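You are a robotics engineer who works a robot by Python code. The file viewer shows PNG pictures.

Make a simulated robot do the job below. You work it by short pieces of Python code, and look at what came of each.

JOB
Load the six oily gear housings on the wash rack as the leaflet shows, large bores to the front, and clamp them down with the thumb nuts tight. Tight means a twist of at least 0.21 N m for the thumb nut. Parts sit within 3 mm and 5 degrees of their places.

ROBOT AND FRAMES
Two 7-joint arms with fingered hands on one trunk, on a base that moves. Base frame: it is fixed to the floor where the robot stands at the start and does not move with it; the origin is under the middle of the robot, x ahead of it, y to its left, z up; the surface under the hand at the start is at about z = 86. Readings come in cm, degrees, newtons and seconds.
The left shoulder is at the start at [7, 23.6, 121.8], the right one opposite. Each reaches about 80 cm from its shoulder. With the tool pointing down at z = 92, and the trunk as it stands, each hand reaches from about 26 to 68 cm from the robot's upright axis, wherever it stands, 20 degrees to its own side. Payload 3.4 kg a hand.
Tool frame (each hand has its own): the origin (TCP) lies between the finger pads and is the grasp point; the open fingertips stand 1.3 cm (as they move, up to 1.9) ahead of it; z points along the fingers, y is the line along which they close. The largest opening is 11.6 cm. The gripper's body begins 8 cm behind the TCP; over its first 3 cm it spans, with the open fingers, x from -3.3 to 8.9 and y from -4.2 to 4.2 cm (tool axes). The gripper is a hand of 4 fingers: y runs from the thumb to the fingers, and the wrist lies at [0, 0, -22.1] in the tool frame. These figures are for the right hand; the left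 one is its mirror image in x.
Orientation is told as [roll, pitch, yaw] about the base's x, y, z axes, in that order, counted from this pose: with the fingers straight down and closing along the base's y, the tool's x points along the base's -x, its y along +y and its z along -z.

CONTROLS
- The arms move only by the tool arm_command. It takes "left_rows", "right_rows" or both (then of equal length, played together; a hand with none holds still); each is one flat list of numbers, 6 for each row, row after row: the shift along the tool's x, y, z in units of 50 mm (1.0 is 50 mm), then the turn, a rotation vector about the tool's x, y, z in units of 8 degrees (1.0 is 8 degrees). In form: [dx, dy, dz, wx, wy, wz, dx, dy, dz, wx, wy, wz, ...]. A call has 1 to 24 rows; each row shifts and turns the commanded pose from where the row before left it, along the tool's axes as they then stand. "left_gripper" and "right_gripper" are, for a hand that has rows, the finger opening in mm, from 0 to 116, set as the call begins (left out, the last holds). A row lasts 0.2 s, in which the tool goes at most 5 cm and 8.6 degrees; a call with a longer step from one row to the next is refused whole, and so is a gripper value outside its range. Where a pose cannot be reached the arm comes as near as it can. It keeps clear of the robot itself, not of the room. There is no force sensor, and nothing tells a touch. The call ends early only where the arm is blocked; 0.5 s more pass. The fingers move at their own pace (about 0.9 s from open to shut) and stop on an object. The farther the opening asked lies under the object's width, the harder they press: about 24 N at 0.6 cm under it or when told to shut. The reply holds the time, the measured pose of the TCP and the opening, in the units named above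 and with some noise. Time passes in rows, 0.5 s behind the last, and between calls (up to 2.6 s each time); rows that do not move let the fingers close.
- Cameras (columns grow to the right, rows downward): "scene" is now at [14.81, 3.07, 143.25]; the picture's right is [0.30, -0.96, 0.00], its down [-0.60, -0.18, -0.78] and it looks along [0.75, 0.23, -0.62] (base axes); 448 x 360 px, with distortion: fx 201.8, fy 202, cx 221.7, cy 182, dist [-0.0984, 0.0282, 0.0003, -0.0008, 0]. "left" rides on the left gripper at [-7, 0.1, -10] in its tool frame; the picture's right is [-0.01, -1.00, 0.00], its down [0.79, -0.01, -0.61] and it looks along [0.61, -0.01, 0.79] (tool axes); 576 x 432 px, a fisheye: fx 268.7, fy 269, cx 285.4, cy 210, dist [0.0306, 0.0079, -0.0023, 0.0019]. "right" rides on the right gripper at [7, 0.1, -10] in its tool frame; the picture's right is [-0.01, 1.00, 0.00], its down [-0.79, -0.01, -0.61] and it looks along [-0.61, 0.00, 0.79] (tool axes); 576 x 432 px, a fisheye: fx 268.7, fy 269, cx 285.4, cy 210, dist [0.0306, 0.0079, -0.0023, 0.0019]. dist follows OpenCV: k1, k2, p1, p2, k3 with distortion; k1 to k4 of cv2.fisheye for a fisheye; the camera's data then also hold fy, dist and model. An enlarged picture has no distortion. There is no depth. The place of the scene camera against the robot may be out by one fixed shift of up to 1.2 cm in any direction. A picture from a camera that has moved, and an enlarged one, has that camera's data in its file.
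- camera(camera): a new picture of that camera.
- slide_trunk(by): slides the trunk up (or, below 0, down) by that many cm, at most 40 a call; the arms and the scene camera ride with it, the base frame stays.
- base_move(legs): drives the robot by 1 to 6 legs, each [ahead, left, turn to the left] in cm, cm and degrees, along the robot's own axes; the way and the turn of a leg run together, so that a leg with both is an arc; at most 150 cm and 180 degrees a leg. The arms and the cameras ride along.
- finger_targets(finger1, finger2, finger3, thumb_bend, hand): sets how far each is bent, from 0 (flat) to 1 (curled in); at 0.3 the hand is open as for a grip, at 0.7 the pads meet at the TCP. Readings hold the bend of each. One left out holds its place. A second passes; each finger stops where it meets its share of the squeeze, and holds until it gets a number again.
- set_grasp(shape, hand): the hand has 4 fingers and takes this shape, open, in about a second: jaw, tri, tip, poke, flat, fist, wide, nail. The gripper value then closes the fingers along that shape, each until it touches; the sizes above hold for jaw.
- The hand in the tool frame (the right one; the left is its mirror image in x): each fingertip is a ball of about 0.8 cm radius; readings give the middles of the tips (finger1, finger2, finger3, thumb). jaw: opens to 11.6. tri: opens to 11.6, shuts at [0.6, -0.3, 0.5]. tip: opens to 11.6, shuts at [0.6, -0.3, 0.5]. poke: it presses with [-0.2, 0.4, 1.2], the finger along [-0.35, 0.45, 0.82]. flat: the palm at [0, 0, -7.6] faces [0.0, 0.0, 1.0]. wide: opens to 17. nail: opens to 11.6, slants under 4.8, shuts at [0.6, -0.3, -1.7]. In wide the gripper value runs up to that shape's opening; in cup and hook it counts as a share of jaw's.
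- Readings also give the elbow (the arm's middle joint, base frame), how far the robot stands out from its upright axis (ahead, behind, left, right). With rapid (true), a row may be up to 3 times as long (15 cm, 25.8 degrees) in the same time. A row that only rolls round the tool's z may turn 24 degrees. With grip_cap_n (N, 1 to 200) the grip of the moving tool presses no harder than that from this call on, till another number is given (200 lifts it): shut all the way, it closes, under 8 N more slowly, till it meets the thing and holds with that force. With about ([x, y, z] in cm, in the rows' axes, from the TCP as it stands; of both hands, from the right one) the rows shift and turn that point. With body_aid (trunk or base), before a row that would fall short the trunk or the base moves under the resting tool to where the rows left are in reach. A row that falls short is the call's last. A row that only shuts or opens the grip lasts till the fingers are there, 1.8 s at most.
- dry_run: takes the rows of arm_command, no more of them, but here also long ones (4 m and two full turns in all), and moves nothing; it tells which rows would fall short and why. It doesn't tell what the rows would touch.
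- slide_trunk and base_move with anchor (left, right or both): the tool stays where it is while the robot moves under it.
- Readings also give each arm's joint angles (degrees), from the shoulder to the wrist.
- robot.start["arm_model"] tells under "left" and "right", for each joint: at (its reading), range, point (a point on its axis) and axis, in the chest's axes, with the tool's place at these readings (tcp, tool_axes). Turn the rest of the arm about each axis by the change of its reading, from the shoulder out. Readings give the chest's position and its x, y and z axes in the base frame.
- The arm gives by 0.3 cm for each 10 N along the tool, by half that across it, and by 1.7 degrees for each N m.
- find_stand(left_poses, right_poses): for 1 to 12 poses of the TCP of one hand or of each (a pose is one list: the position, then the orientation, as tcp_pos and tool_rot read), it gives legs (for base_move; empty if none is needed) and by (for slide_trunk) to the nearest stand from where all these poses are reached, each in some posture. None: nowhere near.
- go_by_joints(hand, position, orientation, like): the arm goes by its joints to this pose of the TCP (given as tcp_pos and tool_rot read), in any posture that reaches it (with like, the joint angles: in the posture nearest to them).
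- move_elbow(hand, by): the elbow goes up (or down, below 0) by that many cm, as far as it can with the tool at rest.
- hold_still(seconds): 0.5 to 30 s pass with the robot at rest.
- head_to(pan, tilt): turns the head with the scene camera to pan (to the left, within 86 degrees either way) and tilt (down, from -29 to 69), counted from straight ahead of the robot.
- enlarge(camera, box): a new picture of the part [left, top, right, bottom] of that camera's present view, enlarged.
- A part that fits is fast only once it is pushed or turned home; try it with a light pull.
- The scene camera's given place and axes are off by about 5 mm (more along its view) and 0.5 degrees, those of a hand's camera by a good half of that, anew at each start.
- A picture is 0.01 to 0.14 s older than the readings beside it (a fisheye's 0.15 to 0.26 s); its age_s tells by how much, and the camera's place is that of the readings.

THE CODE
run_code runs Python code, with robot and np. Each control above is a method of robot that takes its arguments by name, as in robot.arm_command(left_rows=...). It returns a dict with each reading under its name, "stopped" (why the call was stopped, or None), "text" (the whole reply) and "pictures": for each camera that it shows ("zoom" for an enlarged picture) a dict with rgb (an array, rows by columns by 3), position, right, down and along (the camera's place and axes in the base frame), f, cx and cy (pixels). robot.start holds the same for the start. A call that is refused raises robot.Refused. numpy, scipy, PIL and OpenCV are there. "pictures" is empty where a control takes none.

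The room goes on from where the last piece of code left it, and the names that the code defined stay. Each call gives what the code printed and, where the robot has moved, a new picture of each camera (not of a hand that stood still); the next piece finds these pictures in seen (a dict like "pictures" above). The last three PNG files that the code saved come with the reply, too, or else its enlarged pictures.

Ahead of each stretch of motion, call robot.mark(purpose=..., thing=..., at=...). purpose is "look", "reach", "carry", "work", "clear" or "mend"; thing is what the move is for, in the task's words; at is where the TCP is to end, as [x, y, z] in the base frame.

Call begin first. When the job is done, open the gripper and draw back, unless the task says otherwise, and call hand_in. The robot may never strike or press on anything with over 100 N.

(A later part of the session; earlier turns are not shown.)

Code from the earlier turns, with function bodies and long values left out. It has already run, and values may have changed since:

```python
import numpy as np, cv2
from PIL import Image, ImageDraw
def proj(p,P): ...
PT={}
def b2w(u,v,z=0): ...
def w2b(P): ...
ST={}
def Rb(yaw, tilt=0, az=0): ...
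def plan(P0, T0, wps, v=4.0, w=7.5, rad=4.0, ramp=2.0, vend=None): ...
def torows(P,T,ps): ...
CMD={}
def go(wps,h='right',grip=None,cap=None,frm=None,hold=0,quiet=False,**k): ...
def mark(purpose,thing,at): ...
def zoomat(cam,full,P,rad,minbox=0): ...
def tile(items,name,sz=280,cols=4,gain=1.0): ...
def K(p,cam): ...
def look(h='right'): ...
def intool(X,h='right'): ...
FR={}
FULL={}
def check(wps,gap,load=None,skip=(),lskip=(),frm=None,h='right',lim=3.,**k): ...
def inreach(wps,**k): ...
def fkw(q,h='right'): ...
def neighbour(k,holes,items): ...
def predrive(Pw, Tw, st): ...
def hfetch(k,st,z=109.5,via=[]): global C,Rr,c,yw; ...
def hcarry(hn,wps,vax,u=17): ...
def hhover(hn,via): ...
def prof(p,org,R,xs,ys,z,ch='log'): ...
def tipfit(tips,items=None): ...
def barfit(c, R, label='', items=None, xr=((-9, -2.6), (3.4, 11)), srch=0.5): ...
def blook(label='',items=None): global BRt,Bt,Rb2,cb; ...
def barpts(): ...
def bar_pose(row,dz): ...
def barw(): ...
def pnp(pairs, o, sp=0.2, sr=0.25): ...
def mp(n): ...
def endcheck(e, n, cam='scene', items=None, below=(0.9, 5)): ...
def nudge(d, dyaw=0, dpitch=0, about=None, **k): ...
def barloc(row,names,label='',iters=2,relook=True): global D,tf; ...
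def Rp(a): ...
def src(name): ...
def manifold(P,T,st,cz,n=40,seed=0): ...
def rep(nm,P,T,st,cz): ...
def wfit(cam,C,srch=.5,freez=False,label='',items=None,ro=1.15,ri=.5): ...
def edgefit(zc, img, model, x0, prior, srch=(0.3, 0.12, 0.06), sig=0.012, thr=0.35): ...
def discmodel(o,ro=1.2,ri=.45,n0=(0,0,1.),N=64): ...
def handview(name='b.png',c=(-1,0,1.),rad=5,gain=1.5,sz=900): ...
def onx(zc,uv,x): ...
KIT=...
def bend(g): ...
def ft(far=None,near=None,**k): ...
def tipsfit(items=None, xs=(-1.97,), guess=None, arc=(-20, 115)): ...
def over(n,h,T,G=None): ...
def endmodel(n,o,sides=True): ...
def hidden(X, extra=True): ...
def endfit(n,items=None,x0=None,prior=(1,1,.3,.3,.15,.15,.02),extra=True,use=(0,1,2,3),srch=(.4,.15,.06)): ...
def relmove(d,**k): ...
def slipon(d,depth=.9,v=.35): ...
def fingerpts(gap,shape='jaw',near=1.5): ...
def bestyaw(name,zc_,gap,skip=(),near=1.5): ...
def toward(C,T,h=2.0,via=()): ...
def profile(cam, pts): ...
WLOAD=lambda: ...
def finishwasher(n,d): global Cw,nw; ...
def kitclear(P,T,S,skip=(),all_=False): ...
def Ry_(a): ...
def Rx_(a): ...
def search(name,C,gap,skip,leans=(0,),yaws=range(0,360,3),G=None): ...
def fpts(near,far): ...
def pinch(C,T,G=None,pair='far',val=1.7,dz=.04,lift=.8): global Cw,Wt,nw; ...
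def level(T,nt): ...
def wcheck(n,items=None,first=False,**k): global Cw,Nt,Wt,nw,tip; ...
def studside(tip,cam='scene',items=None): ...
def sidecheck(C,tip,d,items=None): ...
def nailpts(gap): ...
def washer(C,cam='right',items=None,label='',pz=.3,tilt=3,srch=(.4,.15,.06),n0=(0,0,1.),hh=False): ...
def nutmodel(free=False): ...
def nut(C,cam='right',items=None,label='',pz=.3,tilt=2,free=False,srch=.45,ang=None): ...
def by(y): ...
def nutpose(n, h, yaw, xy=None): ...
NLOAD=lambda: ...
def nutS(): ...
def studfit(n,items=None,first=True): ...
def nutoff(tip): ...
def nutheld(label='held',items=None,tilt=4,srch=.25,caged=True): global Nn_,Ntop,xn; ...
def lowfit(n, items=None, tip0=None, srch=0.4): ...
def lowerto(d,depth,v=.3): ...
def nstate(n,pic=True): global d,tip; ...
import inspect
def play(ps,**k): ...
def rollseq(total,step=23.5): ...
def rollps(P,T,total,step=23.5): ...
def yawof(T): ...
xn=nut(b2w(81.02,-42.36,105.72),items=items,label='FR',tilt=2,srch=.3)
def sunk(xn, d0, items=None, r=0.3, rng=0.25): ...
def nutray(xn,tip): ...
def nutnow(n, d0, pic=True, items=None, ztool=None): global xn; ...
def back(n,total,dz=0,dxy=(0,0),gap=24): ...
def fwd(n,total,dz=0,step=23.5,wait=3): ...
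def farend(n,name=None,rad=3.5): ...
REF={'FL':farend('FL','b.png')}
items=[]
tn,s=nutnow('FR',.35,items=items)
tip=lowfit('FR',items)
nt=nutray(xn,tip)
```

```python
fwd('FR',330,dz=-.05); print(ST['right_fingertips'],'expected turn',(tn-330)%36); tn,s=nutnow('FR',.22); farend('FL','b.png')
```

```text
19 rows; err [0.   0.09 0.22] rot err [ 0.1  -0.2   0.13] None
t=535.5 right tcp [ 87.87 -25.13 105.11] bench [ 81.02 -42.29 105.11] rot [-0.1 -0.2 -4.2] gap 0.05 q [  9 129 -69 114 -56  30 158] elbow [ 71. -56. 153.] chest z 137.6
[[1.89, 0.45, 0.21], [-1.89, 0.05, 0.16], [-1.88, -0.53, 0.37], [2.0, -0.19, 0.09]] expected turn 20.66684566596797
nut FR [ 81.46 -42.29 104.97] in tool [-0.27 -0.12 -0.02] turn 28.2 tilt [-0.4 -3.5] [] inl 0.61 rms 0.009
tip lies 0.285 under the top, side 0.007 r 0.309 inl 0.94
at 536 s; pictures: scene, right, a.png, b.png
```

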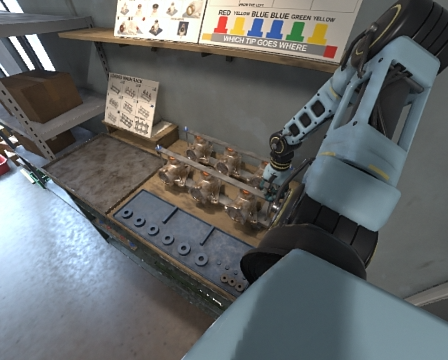

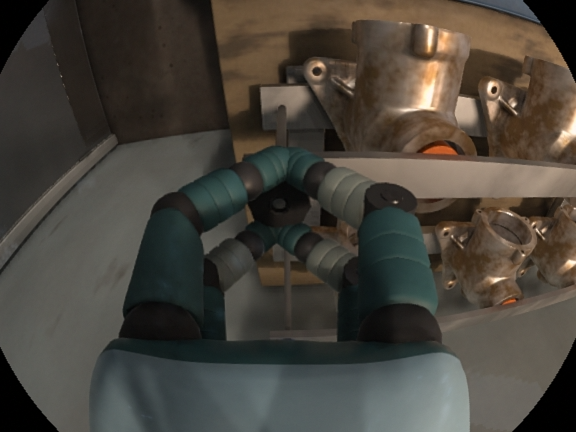

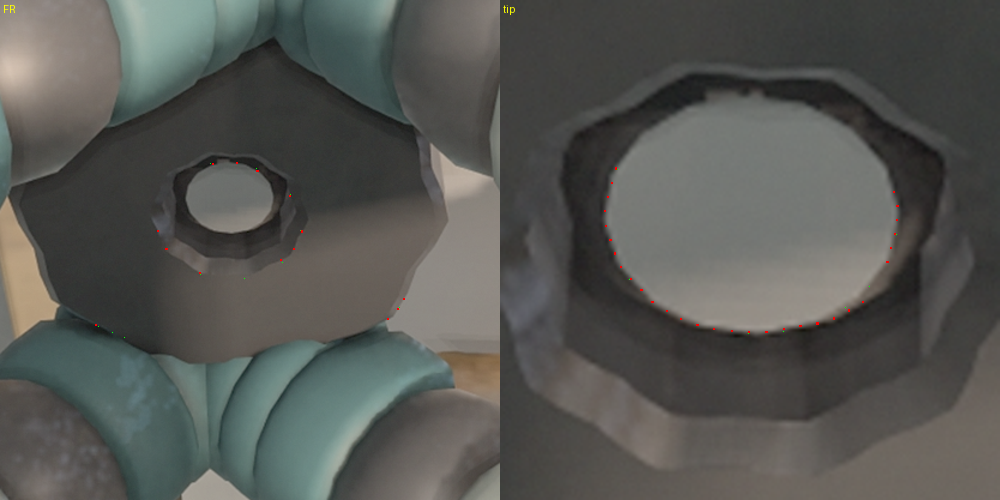

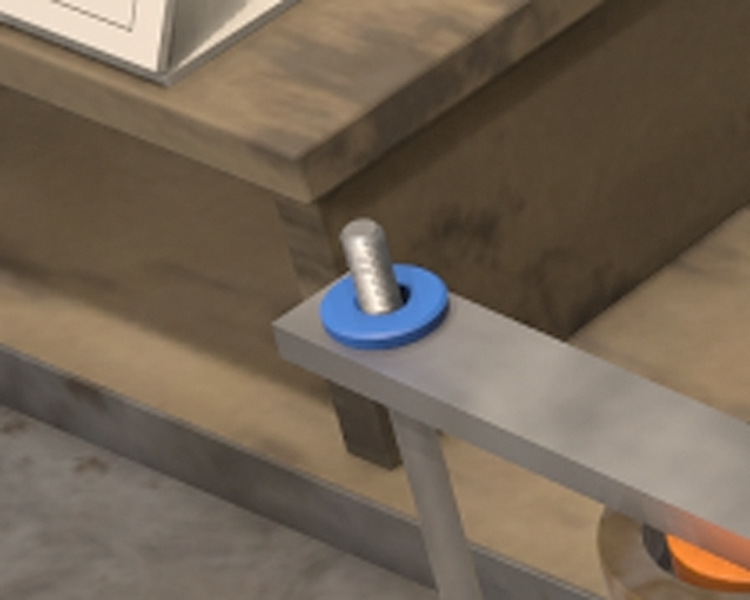

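```python
def freefit(n,d0):
    global tn,s,tip,nt
    items=[]; tn,s=nutnow(n,d0,items=items); tip=lowfit(n,items); nt=nutray(xn,tip); print('top by ray',intool(nt),'above tip %.3f'%(nt[2]-tip[2])); tile(items,'a.png',sz=450,gain=1.6)
back('FR',330,dz=-.05); freefit('FR',.22)
```

```text
18 rows; err [ 0.02 -0.    0.36] rot err [-0.2  -0.2   0.13] None
t=540.4 right tcp [ 87.91 -25.22 105.2 ] bench [ 81.04 -42.38 105.2 ] rot [  0.2  -0.2 -34.2] gap 2.42 q [  48  124  -88  114  -81   50 -160] elbow [ 72. -65. 146.] chest z 137.7
nut FR [ 80.91 -42.11 105.62] in tool [ 0.25  0.02 -0.49] turn 22.4 tilt [ 3.7 -0.3] [] inl 0.80 rms 0.010
tip lies 0.243 under the top, side 0.007 r 0.318 inl 0.94
FR tip [ 81.09 -42.29 105.08] in tool [ 0.01 -0.03  0.06] yaw 0.68 inl 0.66 rms 0.008 [45 44 35]
top by ray [ 0.    0.02 -0.15] above tip 0.207
at 540 s; pictures: scene, right, a.png
```

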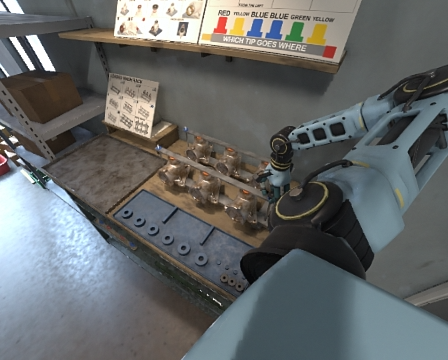

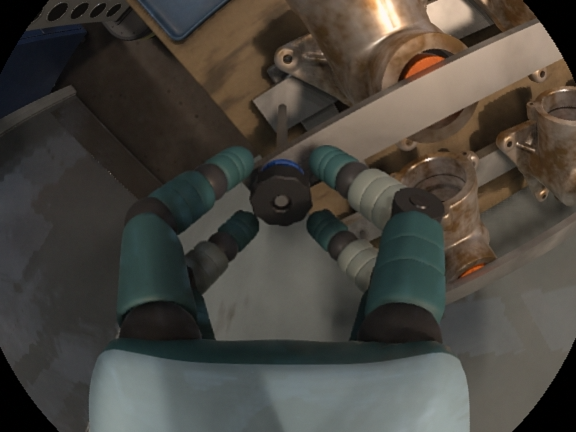

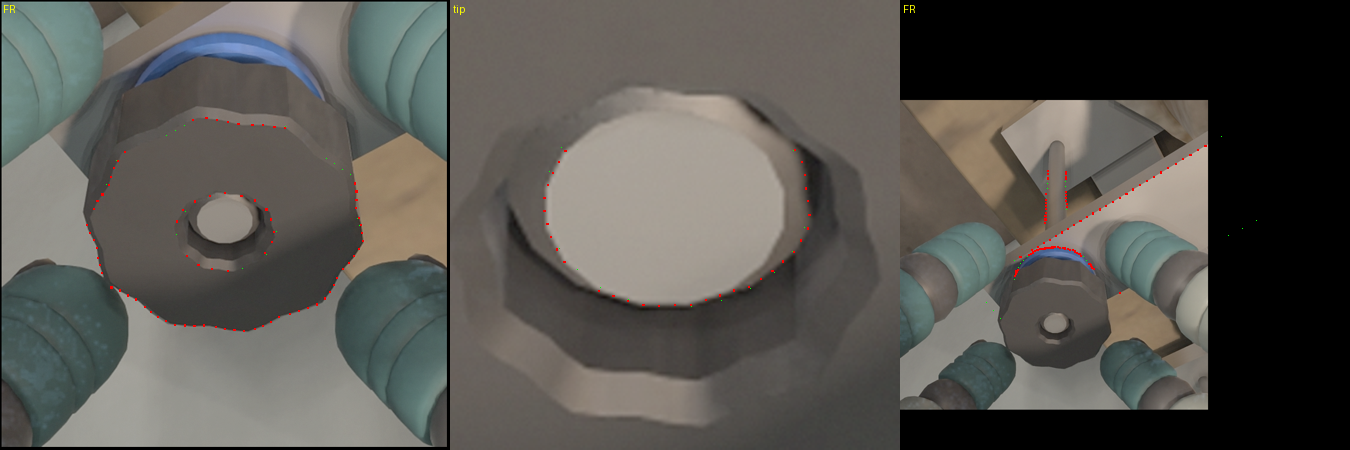

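```python
fwd('FR',330,dz=-.08); print(ST['right_fingertips'],'expected turn',(tn-330)%36); tn1,s=nutnow('FR',.12); farend('FL','b.png')
```

```text
19 rows; err [0.14 0.15 0.08] rot err [-0.1  -0.    0.03] None
t=545.4 right tcp [ 87.99 -25.05 104.84] bench [ 81.16 -42.23 104.84] rot [ 0.1  0.  -4.1] gap 0.28 q [ 11 128 -70 114 -59  31 160] elbow [ 72. -57. 152.] chest z 137.6
[[1.88, 0.43, 0.2], [-1.89, 0.12, 0.07], [-1.96, -0.46, 0.29], [1.96, -0.29, 0.01]] expected turn 16.374799813538118
nut FR [ 81.08 -42.36 105.34] in tool [ 0.11 -0.1  -0.56] turn 19.8 tilt [ 2.  -0.6] [] inl 0.96 rms 0.008
tip lies 0.137 under the top, side 0.026 r 0.321 inl 0.84
at 545 s; pictures: scene, right, a.png, b.png
```

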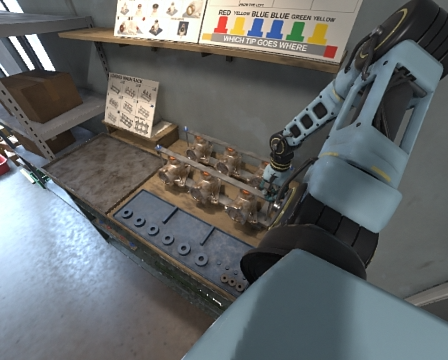

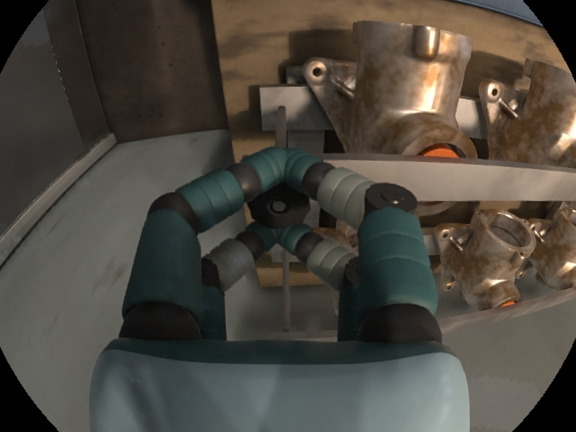

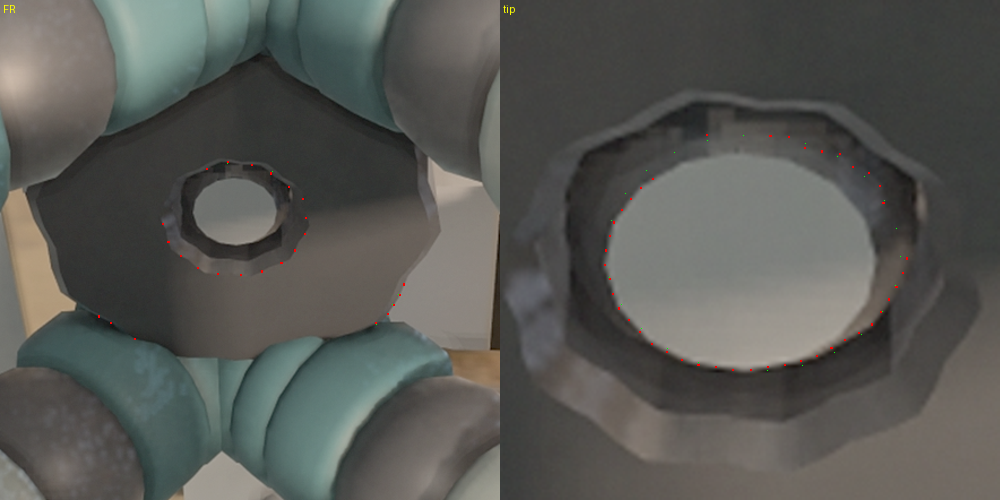

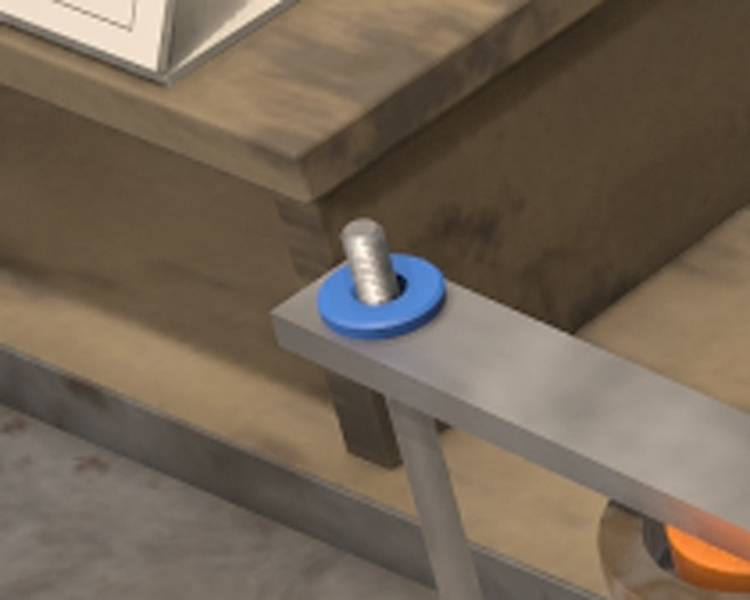

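```python
import cv2
def shift(a,b,box,m=30):
    A=np.asarray(a).astype(np.float32); B=np.asarray(b).astype(np.float32); x0,y0,x1,y1=box
    R=cv2.matchTemplate(B[y0-m:y1+m,x0-m:x1+m],A[y0:y1,x0:x1],cv2.TM_CCOEFF_NORMED); j,i=np.unravel_index(R.argmax(),R.shape)
    f=lambda l,c,r:.5*(l-r)/(l-2*c+r)
    return np.array([i-m+f(*R[j,i-1:i+2]),j-m+f(*R[j-1:j+2,i])]),R.max()
def liftFL():
    im=farend('FL','b.png'); s0=shift(REF['FL'],im,(335,205,392,250))[0]; s1=shift(REF['FL'],im,(130,40,340,200))[0]; s2=shift(REF['FL'],im,(265,300,345,385))[0]; s3=shift(REF['FL'],im,(405,262,460,345))[0]
    print('tip',s0,'bg',s1,'bar',s2,'washer',s3); return (s2+s3)/2-(s0+s1)/2
for _ in range(2): print(liftFL())
z=zoomat('scene',FULL['scene'],PT['tFL']-[0,0,1.5],3.5); zc=K(z,'scene'); print((proj(zc,np.array([PT['tFL']-[0,0,1]]))-proj(zc,np.array([PT['tFL']-[0,0,2]])))*750/448)
print({k:w2b(v) for k,v in PT.items()})
```

```text
tip [0.74 3.2 ] bg [0.57 2.19] bar [-2.17 -7.98] washer [-2.26 -7.41]
[ -2.87 -10.39]
tip [0.74 3.21] bg [0.57 2.19] bar [-2.17 -8.  ] washer [-2.26 -7.4 ]
[ -2.87 -10.4 ]
[[-11.79 -43.28]]
{'b1L': array([62.23, 12.55, 89.19]), 'b1R': array([ 61.92, -43.46,  89.19]), 'b2L': array([66.83, 12.52, 89.19]), 'b2R': array([ 66.52, -43.49,  89.19]), 'c1': array([55.43, 11.12, 91.21]), 'c2': array([55.38,  3.21, 91.21]), 'c3': array([55.34, -4.7 , 91.2 ]), 'c4': array([ 55.29, -12.6 ,  91.21]), 'c5': array([ 55.26, -20.49,  91.2 ]), 'c6': array([ 55.21, -28.41,  91.21]), 'hBL': array([102.73,   3.25,  89.41]), 'hBM': array([101.87, -15.25,  89.41]), 'hBR': array([101.02, -33.75,  89.41]), 'hFL': array([83.23,  4.15, 89.41]), 'hFM': array([ 82.37, -14.35,  89.41]), 'hFR': array([ 81.52, -32.85,  89.41]), 'n1': array([ 53.55, -34.4 ,  88.08]), 'n2': array([ 53.51, -37.77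,  88.08]), 'n3': array([ 53.69, -41.24,  88.08]), 'n4': array([ 53.68, -44.62,  88.08]), 'sBL': array([103.17,  12.74,  89.51]), 'sBR': array([100.58, -43.24,  89.51]), 'sFL': array([83.67, 13.64, 89.51]), 'sFR': array([ 81.08, -42.34,  89.51]), 'tBL': array([103.17,  12.74, 105.03]), 'tFL': array([ 83.67,  13.64, 105.03]), 'tFR': array([ 81.08, -42.34, 105.03]), 'w1': array([ 57.58, -34.44,  87.33]), 'w2': array([ 57.56, -37.84,  87.33]), 'w3': array([ 57.76, -41.25,  87.33]), 'w4': array([ 57.74, -44.73,  87.33]), 'Ac': array([61.85, 30.46, 97.36]), 'Ar': array([64.72, 23.62, 87.41]), 'At': array([52.45, 30.99, 87.41]), 'Br': array([65.67, 43.17, 87.32]), 'Bt': array([52.64, 49.08, 87.27]), 'Cr': array([55.62, 64.64, 87.3 ]), 'Cc': array([62.61, 68.86, 97.36]), 'Ct': array([62.61, 77.21, 87.14]), 'Bc': array([61.84, 49.83, 97.36]), 'Dt': array([72.89, 67.82, 87.14]), 'Dr': array([86.09, 62.19, 87.14]), 'cFR': array([ 81.52, -32.85,  92.66]), 'cFM': array([ 82.37, -14.35,  92.66]), 'cBR': array([101.02, -33.75,  92.66]), 'cBM': array([101.87, -15.25,  92.66]), 'cFL': array([83.23,  4.15, 92.66]), 'cBL': array([102.73,   3.25,  92.66]), 'tBR': array([100.58, -43.24, 105.03])}
at 545 s; pictures: b.png
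```

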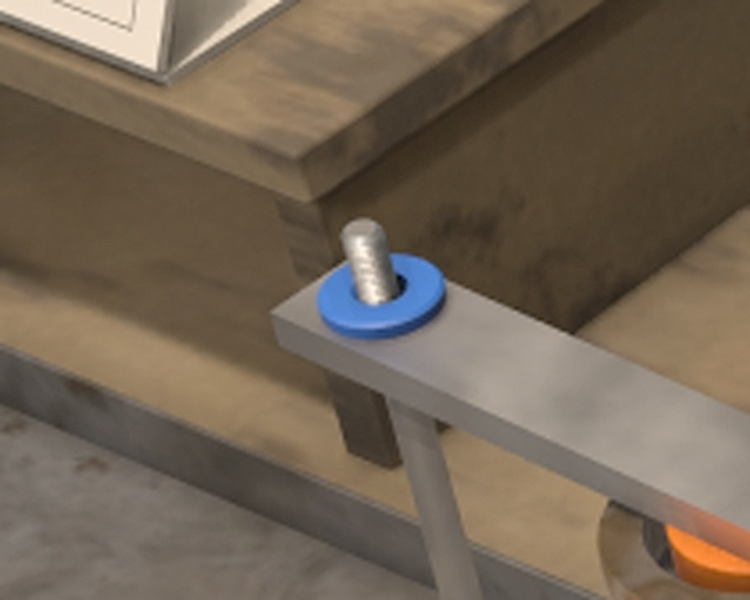

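```python
P,T=CMD['right']; mark('mend','thumb nut',P); play(rollps(P,T,-85,20)); print(liftFL()); tn1,s=nutnow('FR',.14); print('expected turn',(19.8+85)%36)
```

```text
6 rows; err [-0.14  0.05  0.18] rot err [-0.1   0.1   0.53] None
t=547.1 right tcp [ 87.74 -25.2  104.94] bench [ 80.88 -42.33 104.94] rot [ 0.1  0.1 80.4] gap 0.19 q [ 26 126 -77 114 -69  39  81] elbow [ 72. -61. 150.] chest z 137.44
tip [ 0.09 -3.12] bg [ 0.06 -2.15] bar [ 0.76 -7.05] washer [ 0.04 -6.66]
[ 0.32 -4.22]
nut FR [ 81.08 -42.43 105.44] in tool [ 0.16 -0.08 -0.58] turn 26.6 tilt [0.2 1.7] [] inl 1.00 rms 0.006
tip lies 0.114 under the top, side -0.003 r 0.293 inl 1.00
expected turn 32.8
at 547 s; pictures: scene, right, b.png, a.png
```

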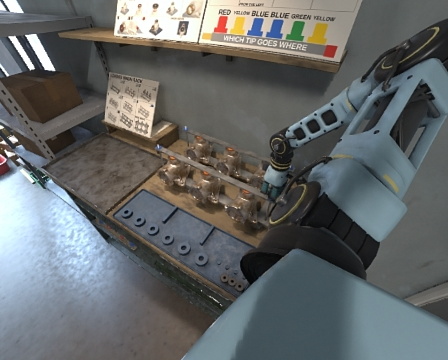

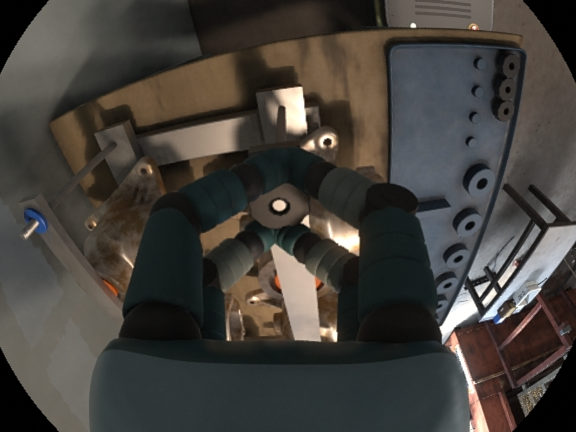

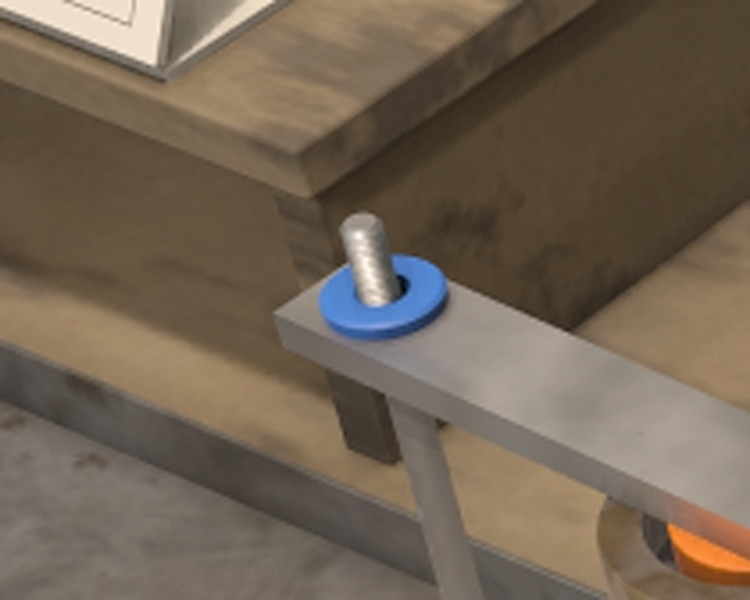

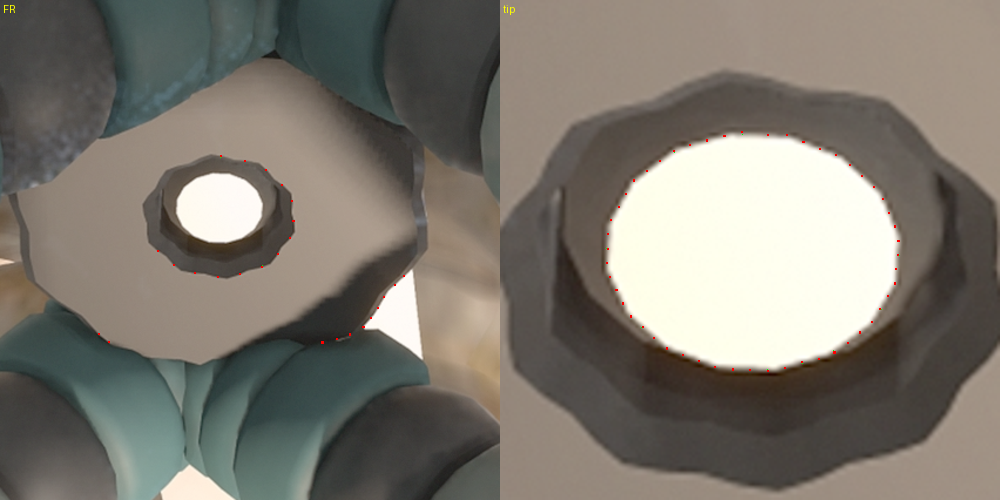

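```python
P,T=CMD['right']; mark('mend','thumb nut',P); play(rollps(P,T,-48,20)); print(liftFL()); tn1,s=nutnow('FR',.14); print('expected turn',(26.6+48)%36)
```

```text
4 rows; err [-0.27  0.02  0.17] rot err [-0.2  -0.2   0.43] None
t=548.5 right tcp [ 87.62 -25.26 104.93] bench [ 80.75 -42.36 104.93] rot [  0.2  -0.2 128.5] gap 0.19 q [ 33 125 -80 114 -73  43  34] elbow [ 72. -62. 149.] chest z 137.64
tip [1.02 2.17] bg [1.33 3.08] bar [1.16 1.74] washer [0.23 2.19]
[-0.48 -0.66]
nut FR [ 81.09 -42.36 105.45] in tool [ 0.1  -0.09 -0.5 ] turn 0.7 tilt [ 1.  -0.2] [] inl 0.95 rms 0.005
tip lies 0.127 under the top, side -0.002 r 0.295 inl 1.00
expected turn 2.5999999999999943
at 549 s; pictures: scene, right, b.png, a.png
```

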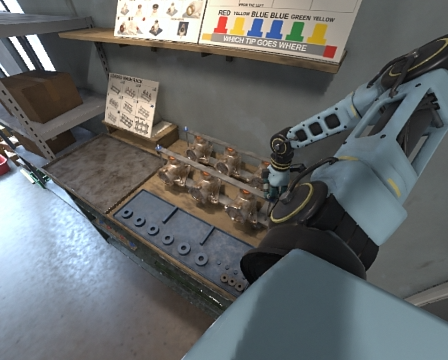

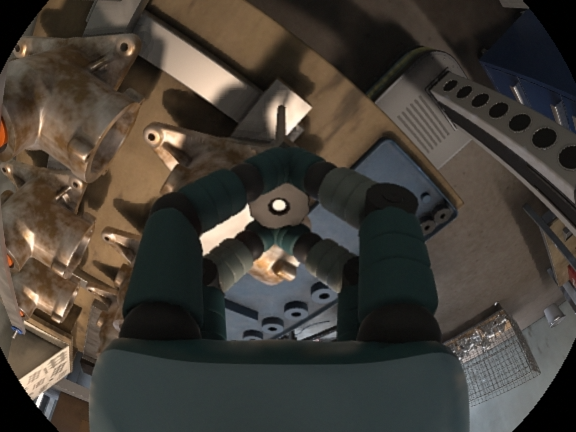

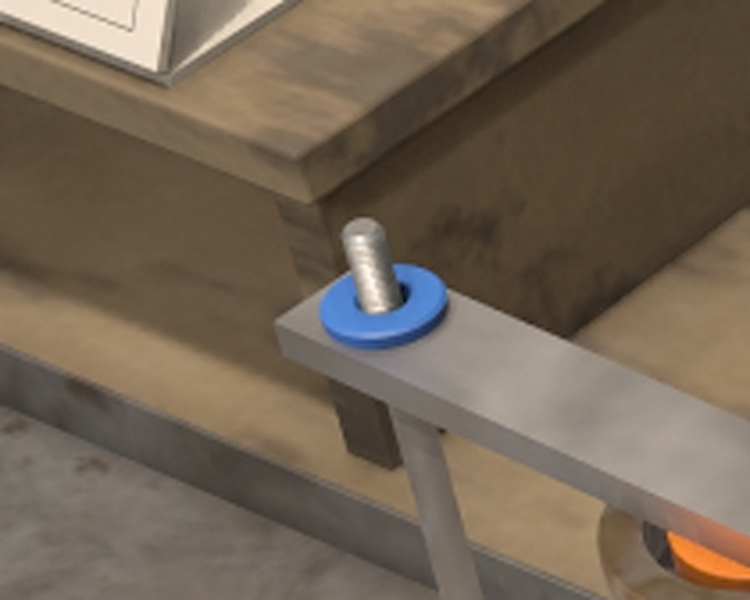

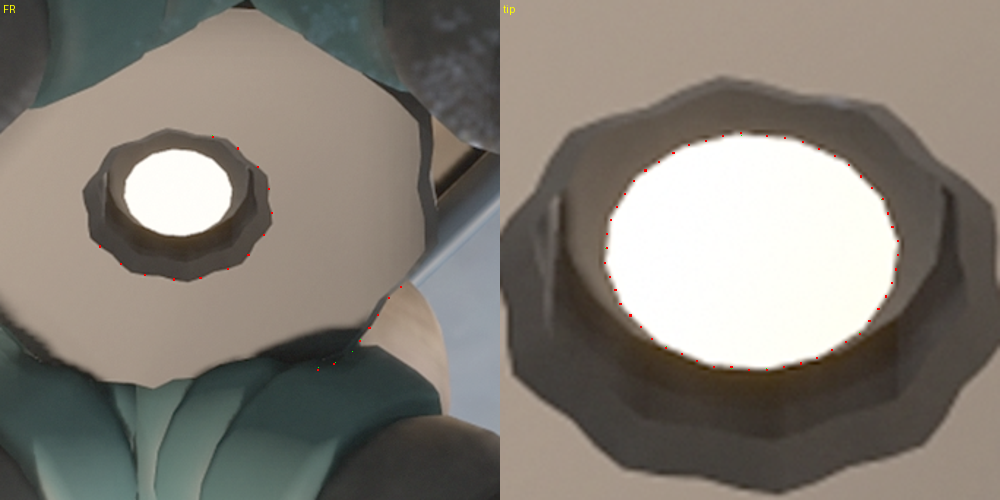

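```python
SNUG={'FR':(.127,.7)}
P,T=CMD['right']; Th=Rb(178); Ph=b2w(53.35,-38.85,90.7)
wps=[(P+[0,0,3.2],T,2.),(b2w(68,-41.5,108),Rb(155)),(Ph+[0,0,5],Th),(Ph,Th)]
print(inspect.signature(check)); print(check(wps,gap=2.4)); inreach(wps)
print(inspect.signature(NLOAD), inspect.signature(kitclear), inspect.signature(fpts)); print(KIT.keys() if hasattr(KIT,'keys') else KIT)
print(len(plan(P,T,wps)))
```

```text
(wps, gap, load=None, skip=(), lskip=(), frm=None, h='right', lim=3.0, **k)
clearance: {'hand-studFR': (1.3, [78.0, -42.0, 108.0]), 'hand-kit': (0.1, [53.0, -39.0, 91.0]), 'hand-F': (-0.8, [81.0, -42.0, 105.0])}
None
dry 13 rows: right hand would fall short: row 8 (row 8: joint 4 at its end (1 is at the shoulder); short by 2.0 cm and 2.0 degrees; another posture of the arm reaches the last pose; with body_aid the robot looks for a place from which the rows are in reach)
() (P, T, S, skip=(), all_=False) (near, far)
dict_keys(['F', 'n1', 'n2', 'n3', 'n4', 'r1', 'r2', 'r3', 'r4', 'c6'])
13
at 549 s; pictures: scene
```

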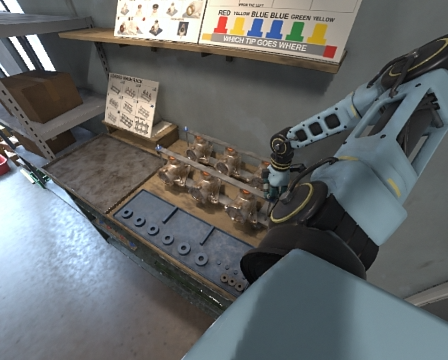

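```python
wps=[(P+[0,0,3.4],T,2.),(b2w(72,-41.5,107.5),Rb(145)),(b2w(59,-37.5,96),Rb(172)),(Ph+[0,0,1.5],Th,2.),(Ph,Th,1.5)]
check(wps,gap=2.4); inreach(wps); print(len(plan(P,T,wps)))
print(robot.dry_run(right_rows=torows(P,T,plan(P,T,wps)))['text'])
```

```text
clearance: {'hand-studFR': (1.3, [78.0, -42.0, 108.0]), 'hand-kit': (0.1, [53.0, -39.0, 91.0]), 'hand-F': (-0.8, [81.0, -42.0, 105.0])}
dry 15 rows: every row is in reach
15
every row is in reach
right fingertips at the last pose, as now bent (base frame): [[62.1, -27.5, 90.7], [58.2, -27.6, 90.9], [58.1, -27.0, 90.6], [62.1, -26.9, 91.0]]
at 549 s; pictures: scene
```

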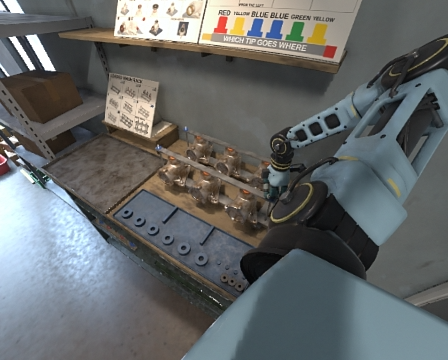

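```python
def nutclear(ps,top,gap,P0=None,T0=None):
    y=.8+gap/2; tips=np.array([[1.85,y,.55],[-1.95,y,.55],[-1.95,-y,.55],[1.8,-y,.55]]); m=9
    pp=[CMD['right']]+list(ps)
    for (a,A),(b,B) in zip(pp[:-1],pp[1:]):
        for t in np.linspace(0,1,6):
            X=(a+tips@A.T)*(1-t)+(b+tips@B.T)*t-top; r=np.maximum(np.hypot(X[:,0],X[:,1])-1.5,0); h=np.maximum(X[:,2],0); m=min(m,(np.hypot(r,h)-.82).min())
    return m
ps=[(P,T)]*2+plan(P,T,wps,rad=2.); print('clear of nut',nutclear(ps,np.r_[P[:2],105.0],2.4),len(ps))
if nutclear(ps,np.r_[P[:2],105.0],2.4)>.2:
    mark('reach','thumb nut',Ph); play(ps,right_gripper=24)
    look(); items=[]; NP={}
    for k,c in (('n2',(53.3,-38.95)),('n3',(53.65,-41.8)),('n4',(53.45,-44.75))): NP[k]=nut(b2w(*c,88.1),items=items,label=k,pz=.1,tilt=.5,srch=.45)
    tile(items,'a.png',sz=450,gain=1.6); handview('b.png',c=(0,2.5,2.6),rad=6.5)
```

```text
clear of nut 0.36901434213335926 17
17 rows; err [0.01 0.05 0.31] rot err [-0.1  0.1  0. ] None
t=553.0 right tcp [ 60.07 -27.28  91.01] bench [ 53.36 -38.8   91.01] rot [   0.1    0.1 -182. ] gap 2.44 q [  16   79  -72  131 -141   60   64] elbow [ 74. -53. 130.] chest z 137.67
nut n2 [ 53.5  -39.14  88.32] in tool [0.18 0.36 2.71] turn 1.0 tilt [-2.1 -0.6] [] inl 0.70 rms 0.010
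nut n3 [ 54.14 -41.73  88.08] in tool [0.91 2.93 2.95] turn 5.4 tilt [0.1 0. ] [] inl 0.93 rms 0.009
nut n4 [ 53.42 -44.84  88.07] in tool [0.3  6.06 2.96] turn 11.7 tilt [-0.1  0.3] [] inl 0.71 rms 0.011
at 553 s; pictures: scene, right, a.png, b.png
```

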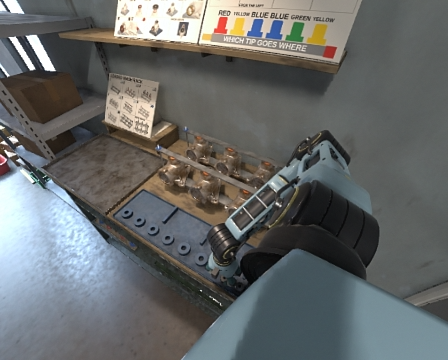

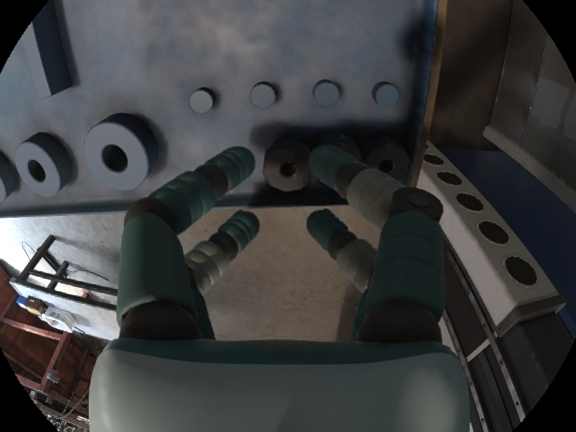

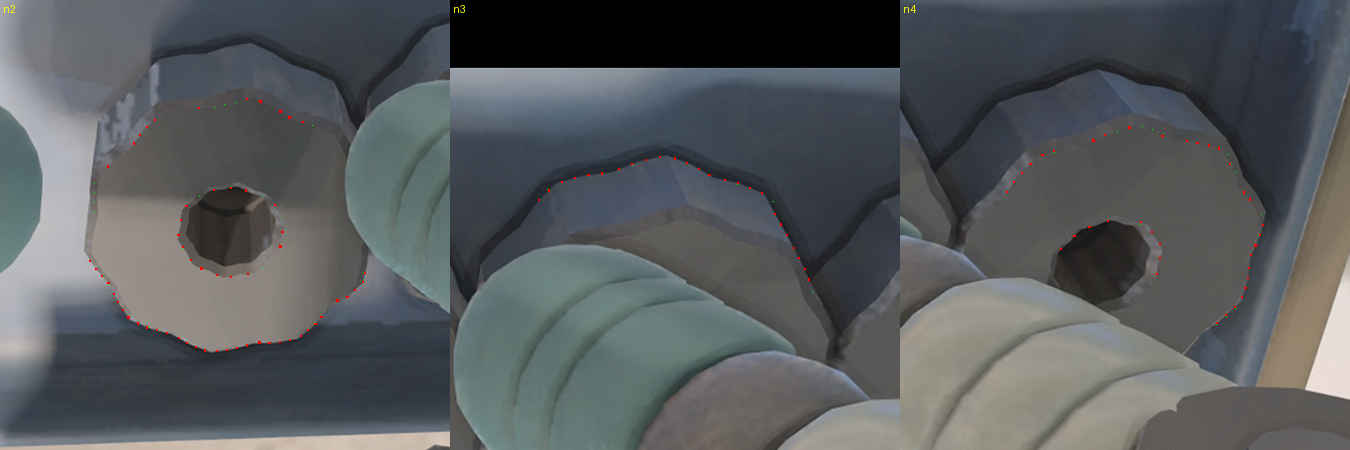

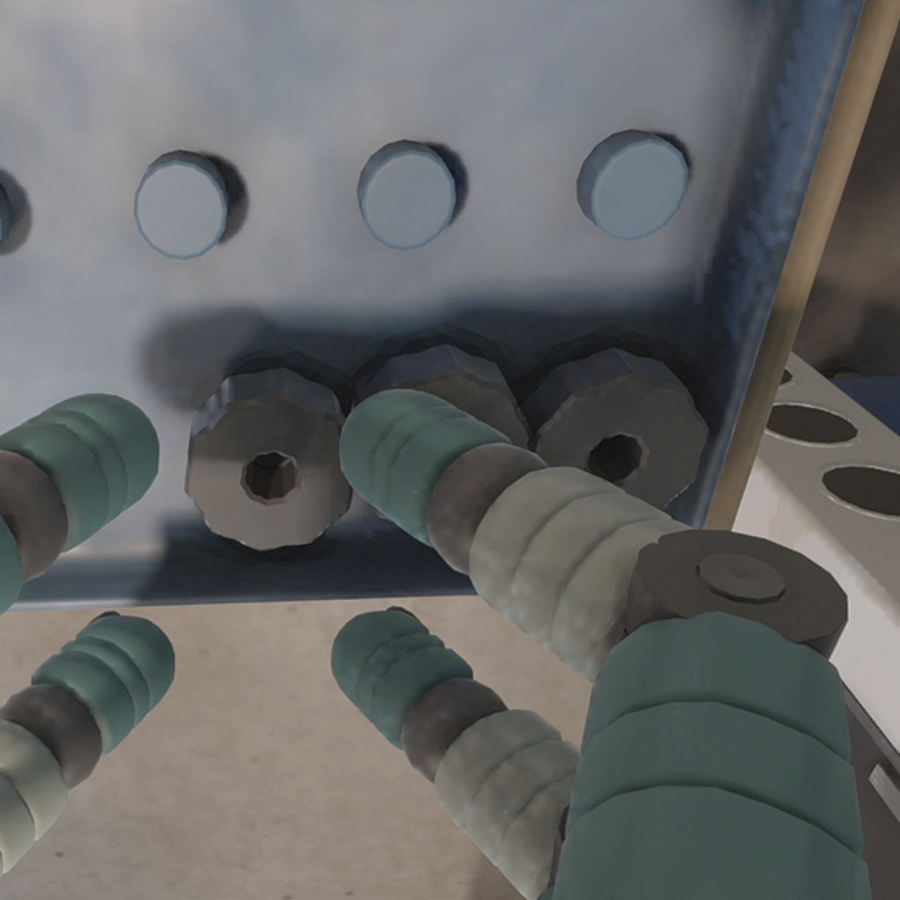

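```python
def atz(X,z):
    o=np.array(K(FULL['right'],'right')['position']); return o+(X-o)*(z-o[2])/(X[2]-o[2])
Pm,Tm=FR['right']; c2=atz(NP['n2'][:3],Pm[2]-2.9); print(w2b(c2),intool(c2),w2b(Pm))
P,T=CMD['right']; Tg=Rb(184); off=c2-Pm     # from the hand as it stands
Pg=P+off-Tg@np.array([-.06,.27,0.0]); print(w2b(Pg))
mark('reach','thumb nut',Pg)
go([(np.r_[Pg[:2],Pg[2]+1.7],Tg,1.),(Pg,Tg,.7)],frm=CMD['right'],grip=15.5,rad=.3,ramp=1)
look(); items=[]; P,T=FR['right']; xn=nut(P+T@np.array([-.06,.27,0]),items=items,label='n2',tilt=1.5); tile(items,'a.png',sz=500,gain=1.6); handview('b.png',c=(0,1.,1),rad=5.5); print(ST['right_fingertips'])
```

```text
[ 53.4  -39.14  88.12] [0.07 0.37 2.9 ] [ 53.33 -38.77  91.02]
[ 53.45 -38.95  87.8 ]
5 rows; err [-0.03  0.22  0.92]
t=554.6 right tcp [ 60.16 -27.18  88.72] bench [ 53.47 -38.72  88.72] rot [   0.3    0.1 -175.7] gap 1.54 q [  15   76  -73  126 -142   59   57] elbow [ 74. -52. 129.] chest z 137.68
nut n2 [ 53.88 -39.05  88.75] in tool [ 0.47  0.6  -0.09] turn 0.5 tilt [-2.3  2.1] [] inl 0.64 rms 0.010
[[1.93, 0.98, 0.22], [-1.84, 0.99, 0.14], [-1.85, -1.58, 0.51], [1.94, -1.56, 0.5]]
at 555 s; pictures: scene, right, a.png, b.png
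```

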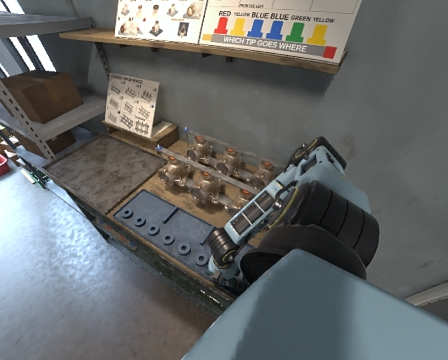

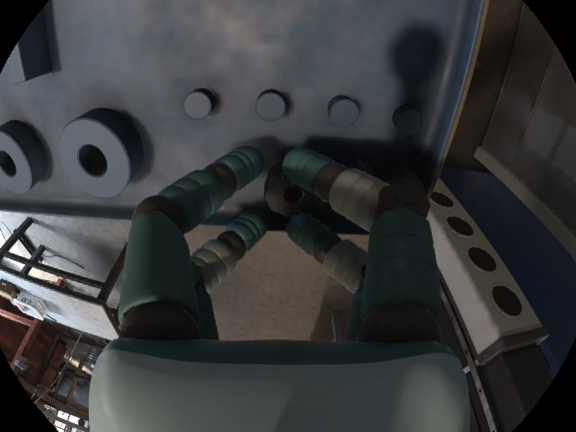

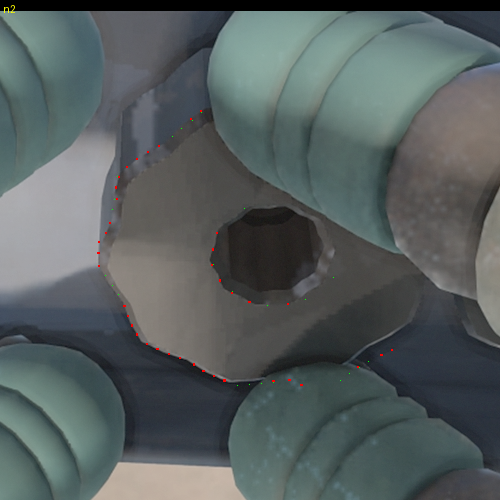

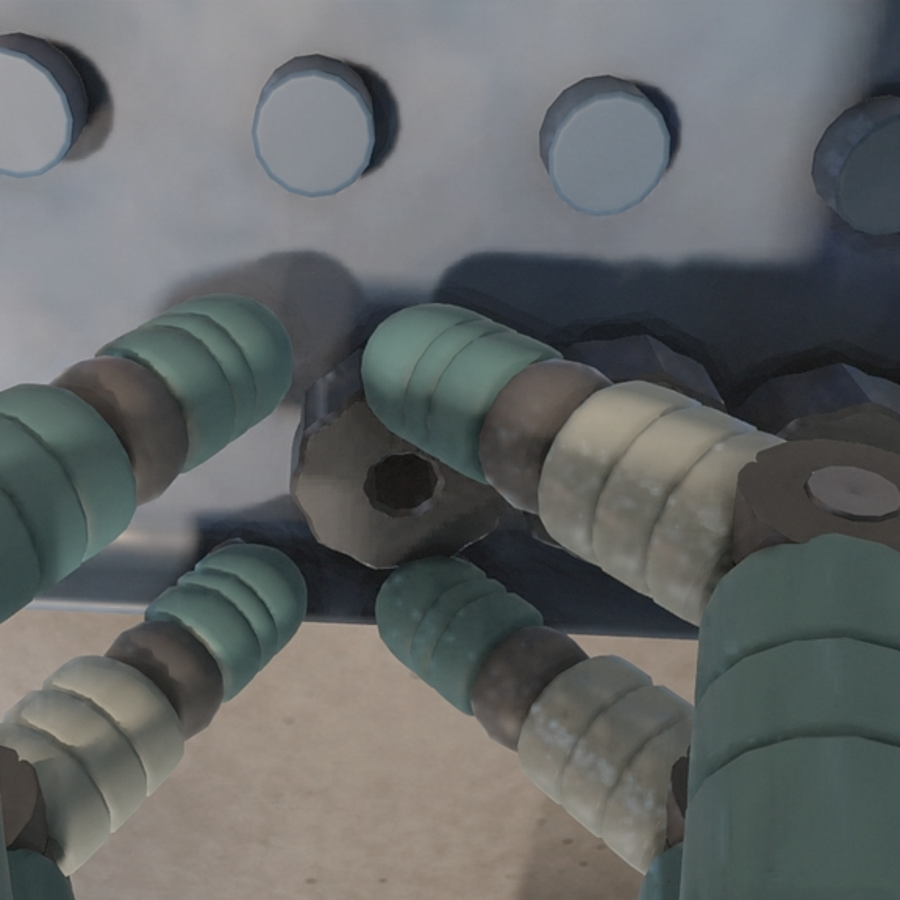

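```python
Pm,Tm=FR['right']; c2=atz(xn[:3],88.12); print(w2b(c2),intool(c2))
P,T=CMD['right']; dy=intool(c2)[1]-.22-.08; Pg=P+[0,0,1.35]+T@np.array([0,dy,0]); print(w2b(Pg))
mark('mend','thumb nut',Pg)
go([(P+[0,0,1.1],T,.6),(Pg,T,.5)],frm=CMD['right'],rad=.2,ramp=1)
look(); items=[]; P,T=FR['right']; xn=nut(c2,items=items,label='n2',tilt=.5,pz=.1); tile(items,'a.png',sz=500,gain=1.6); handview('b.png',c=(0,1.,1),rad=5.5); print(ST['right_fingertips']); print(intool(atz(xn[:3],88.12)),w2b(P))
```

```text
[ 53.45 -39.1   88.12] [0.04 0.62 0.55]
[ 53.48 -39.27  89.15]
4 rows; err [ 0.06 -0.05  0.31]
t=556.1 right tcp [ 60.34 -27.77  89.46] bench [ 53.52 -39.34  89.46] rot [   0.3    0.1 -175.9] gap 1.59 q [  15   77  -73  128 -143   59   58] elbow [ 75. -53. 129.] chest z 137.7
nut n2 [ 53.5  -39.07  88.22] in tool [-0.07 -0.09  1.27] turn 33.9 tilt [-0.4 -0.1] [] inl 0.75 rms 0.010
[[1.93, 1.6, 0.52], [-1.85, 1.66, 0.32], [-1.85, -1.58, 0.51], [1.94, -1.56, 0.5]]
[-0.14 -0.09  1.37] [ 53.58 -39.16  89.49]
at 556 s; pictures: scene, right, a.png, b.png
```

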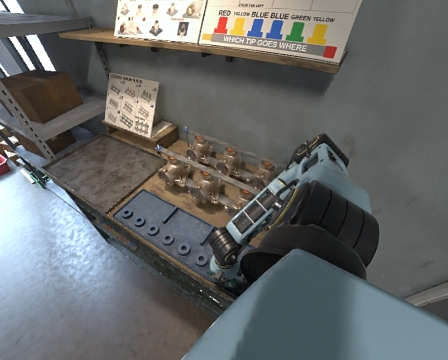

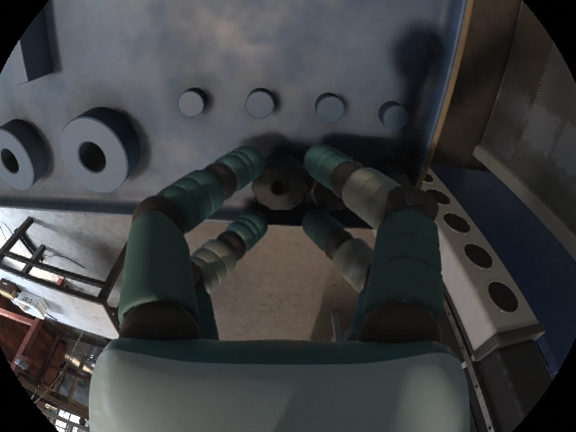

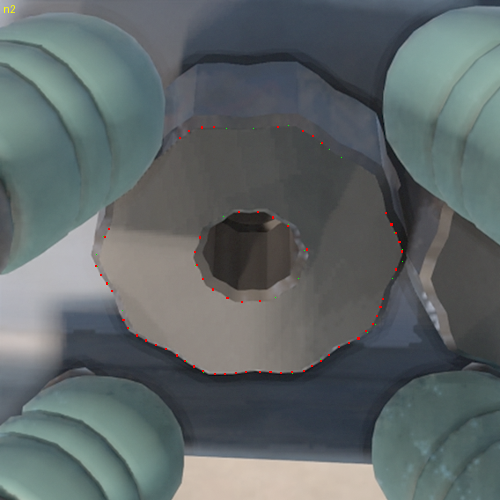

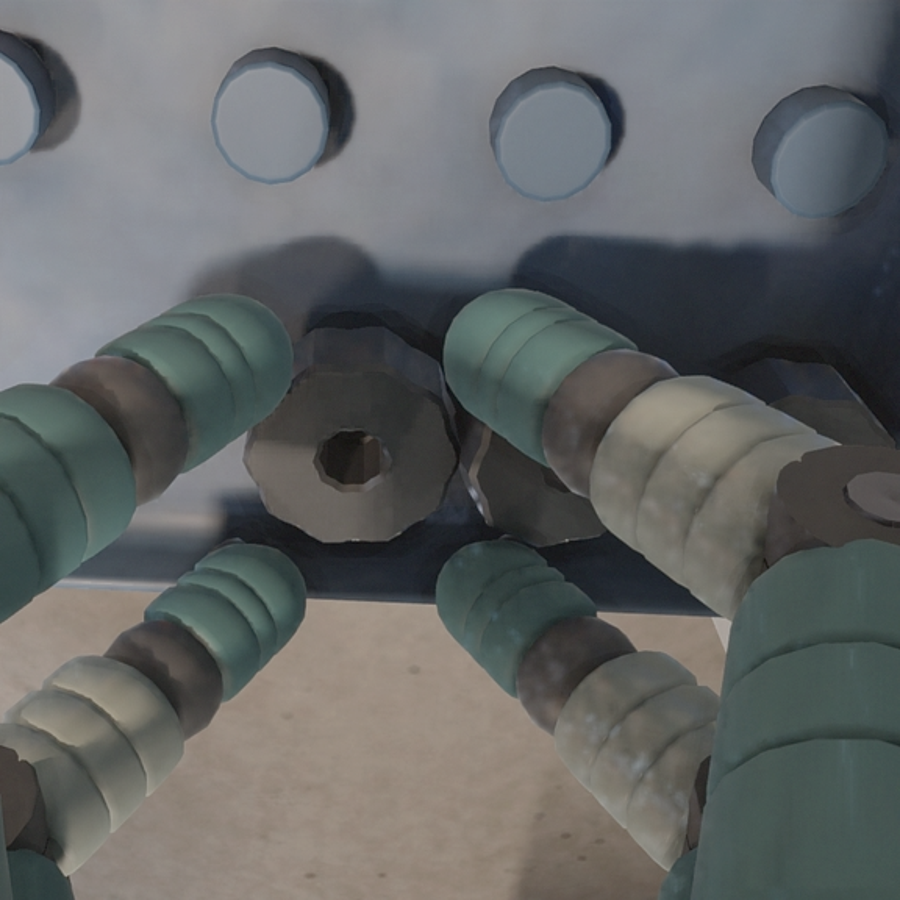

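```python
P,T=CMD['right']; Pg=P+T@np.array([-.05,-.15,1.3])
mark('reach','thumb nut',Pg)
go([(P+T@np.array([-.05,-.15,.15]),T,.3),(Pg,T,.45)],frm=CMD['right'],rad=.1,ramp=1)
look(); items=[]; P,T=FR['right']; xn=nut(P+T@np.array([-.05,.06,0.03]),items=items,label='n2',tilt=1,pz=.1); tile(items,'a.png',sz=500,gain=1.6); handview('b.png',c=(0,1.,1),rad=5.5); print(ST['right_fingertips']); print(intool(atz(xn[:3],88.12)),w2b(P))
```

```text
5 rows; err [ 0.06 -0.07  0.38]
t=557.7 right tcp [ 60.25 -27.65  88.23] bench [ 53.46 -39.2   88.23] rot [   0.4    0.  -175.9] gap 1.51 q [  14   75  -73  126 -144   58   58] elbow [ 74. -52. 128.] chest z 137.7
nut n2 [ 53.36 -38.91  88.07] in tool [ 0.02 -0.06  0.07] turn 34.5 tilt [-0.2 -0.7] [] inl 0.82 rms 0.010
[[1.93, 1.6, 0.52], [-1.83, 1.51, 0.38], [-1.85, -1.58, 0.51], [1.94, -1.56, 0.5]]
[ 0.06 -0.05  0.02] [ 53.34 -38.97  88.14]
at 558 s; pictures: scene, right, a.png, b.png
```

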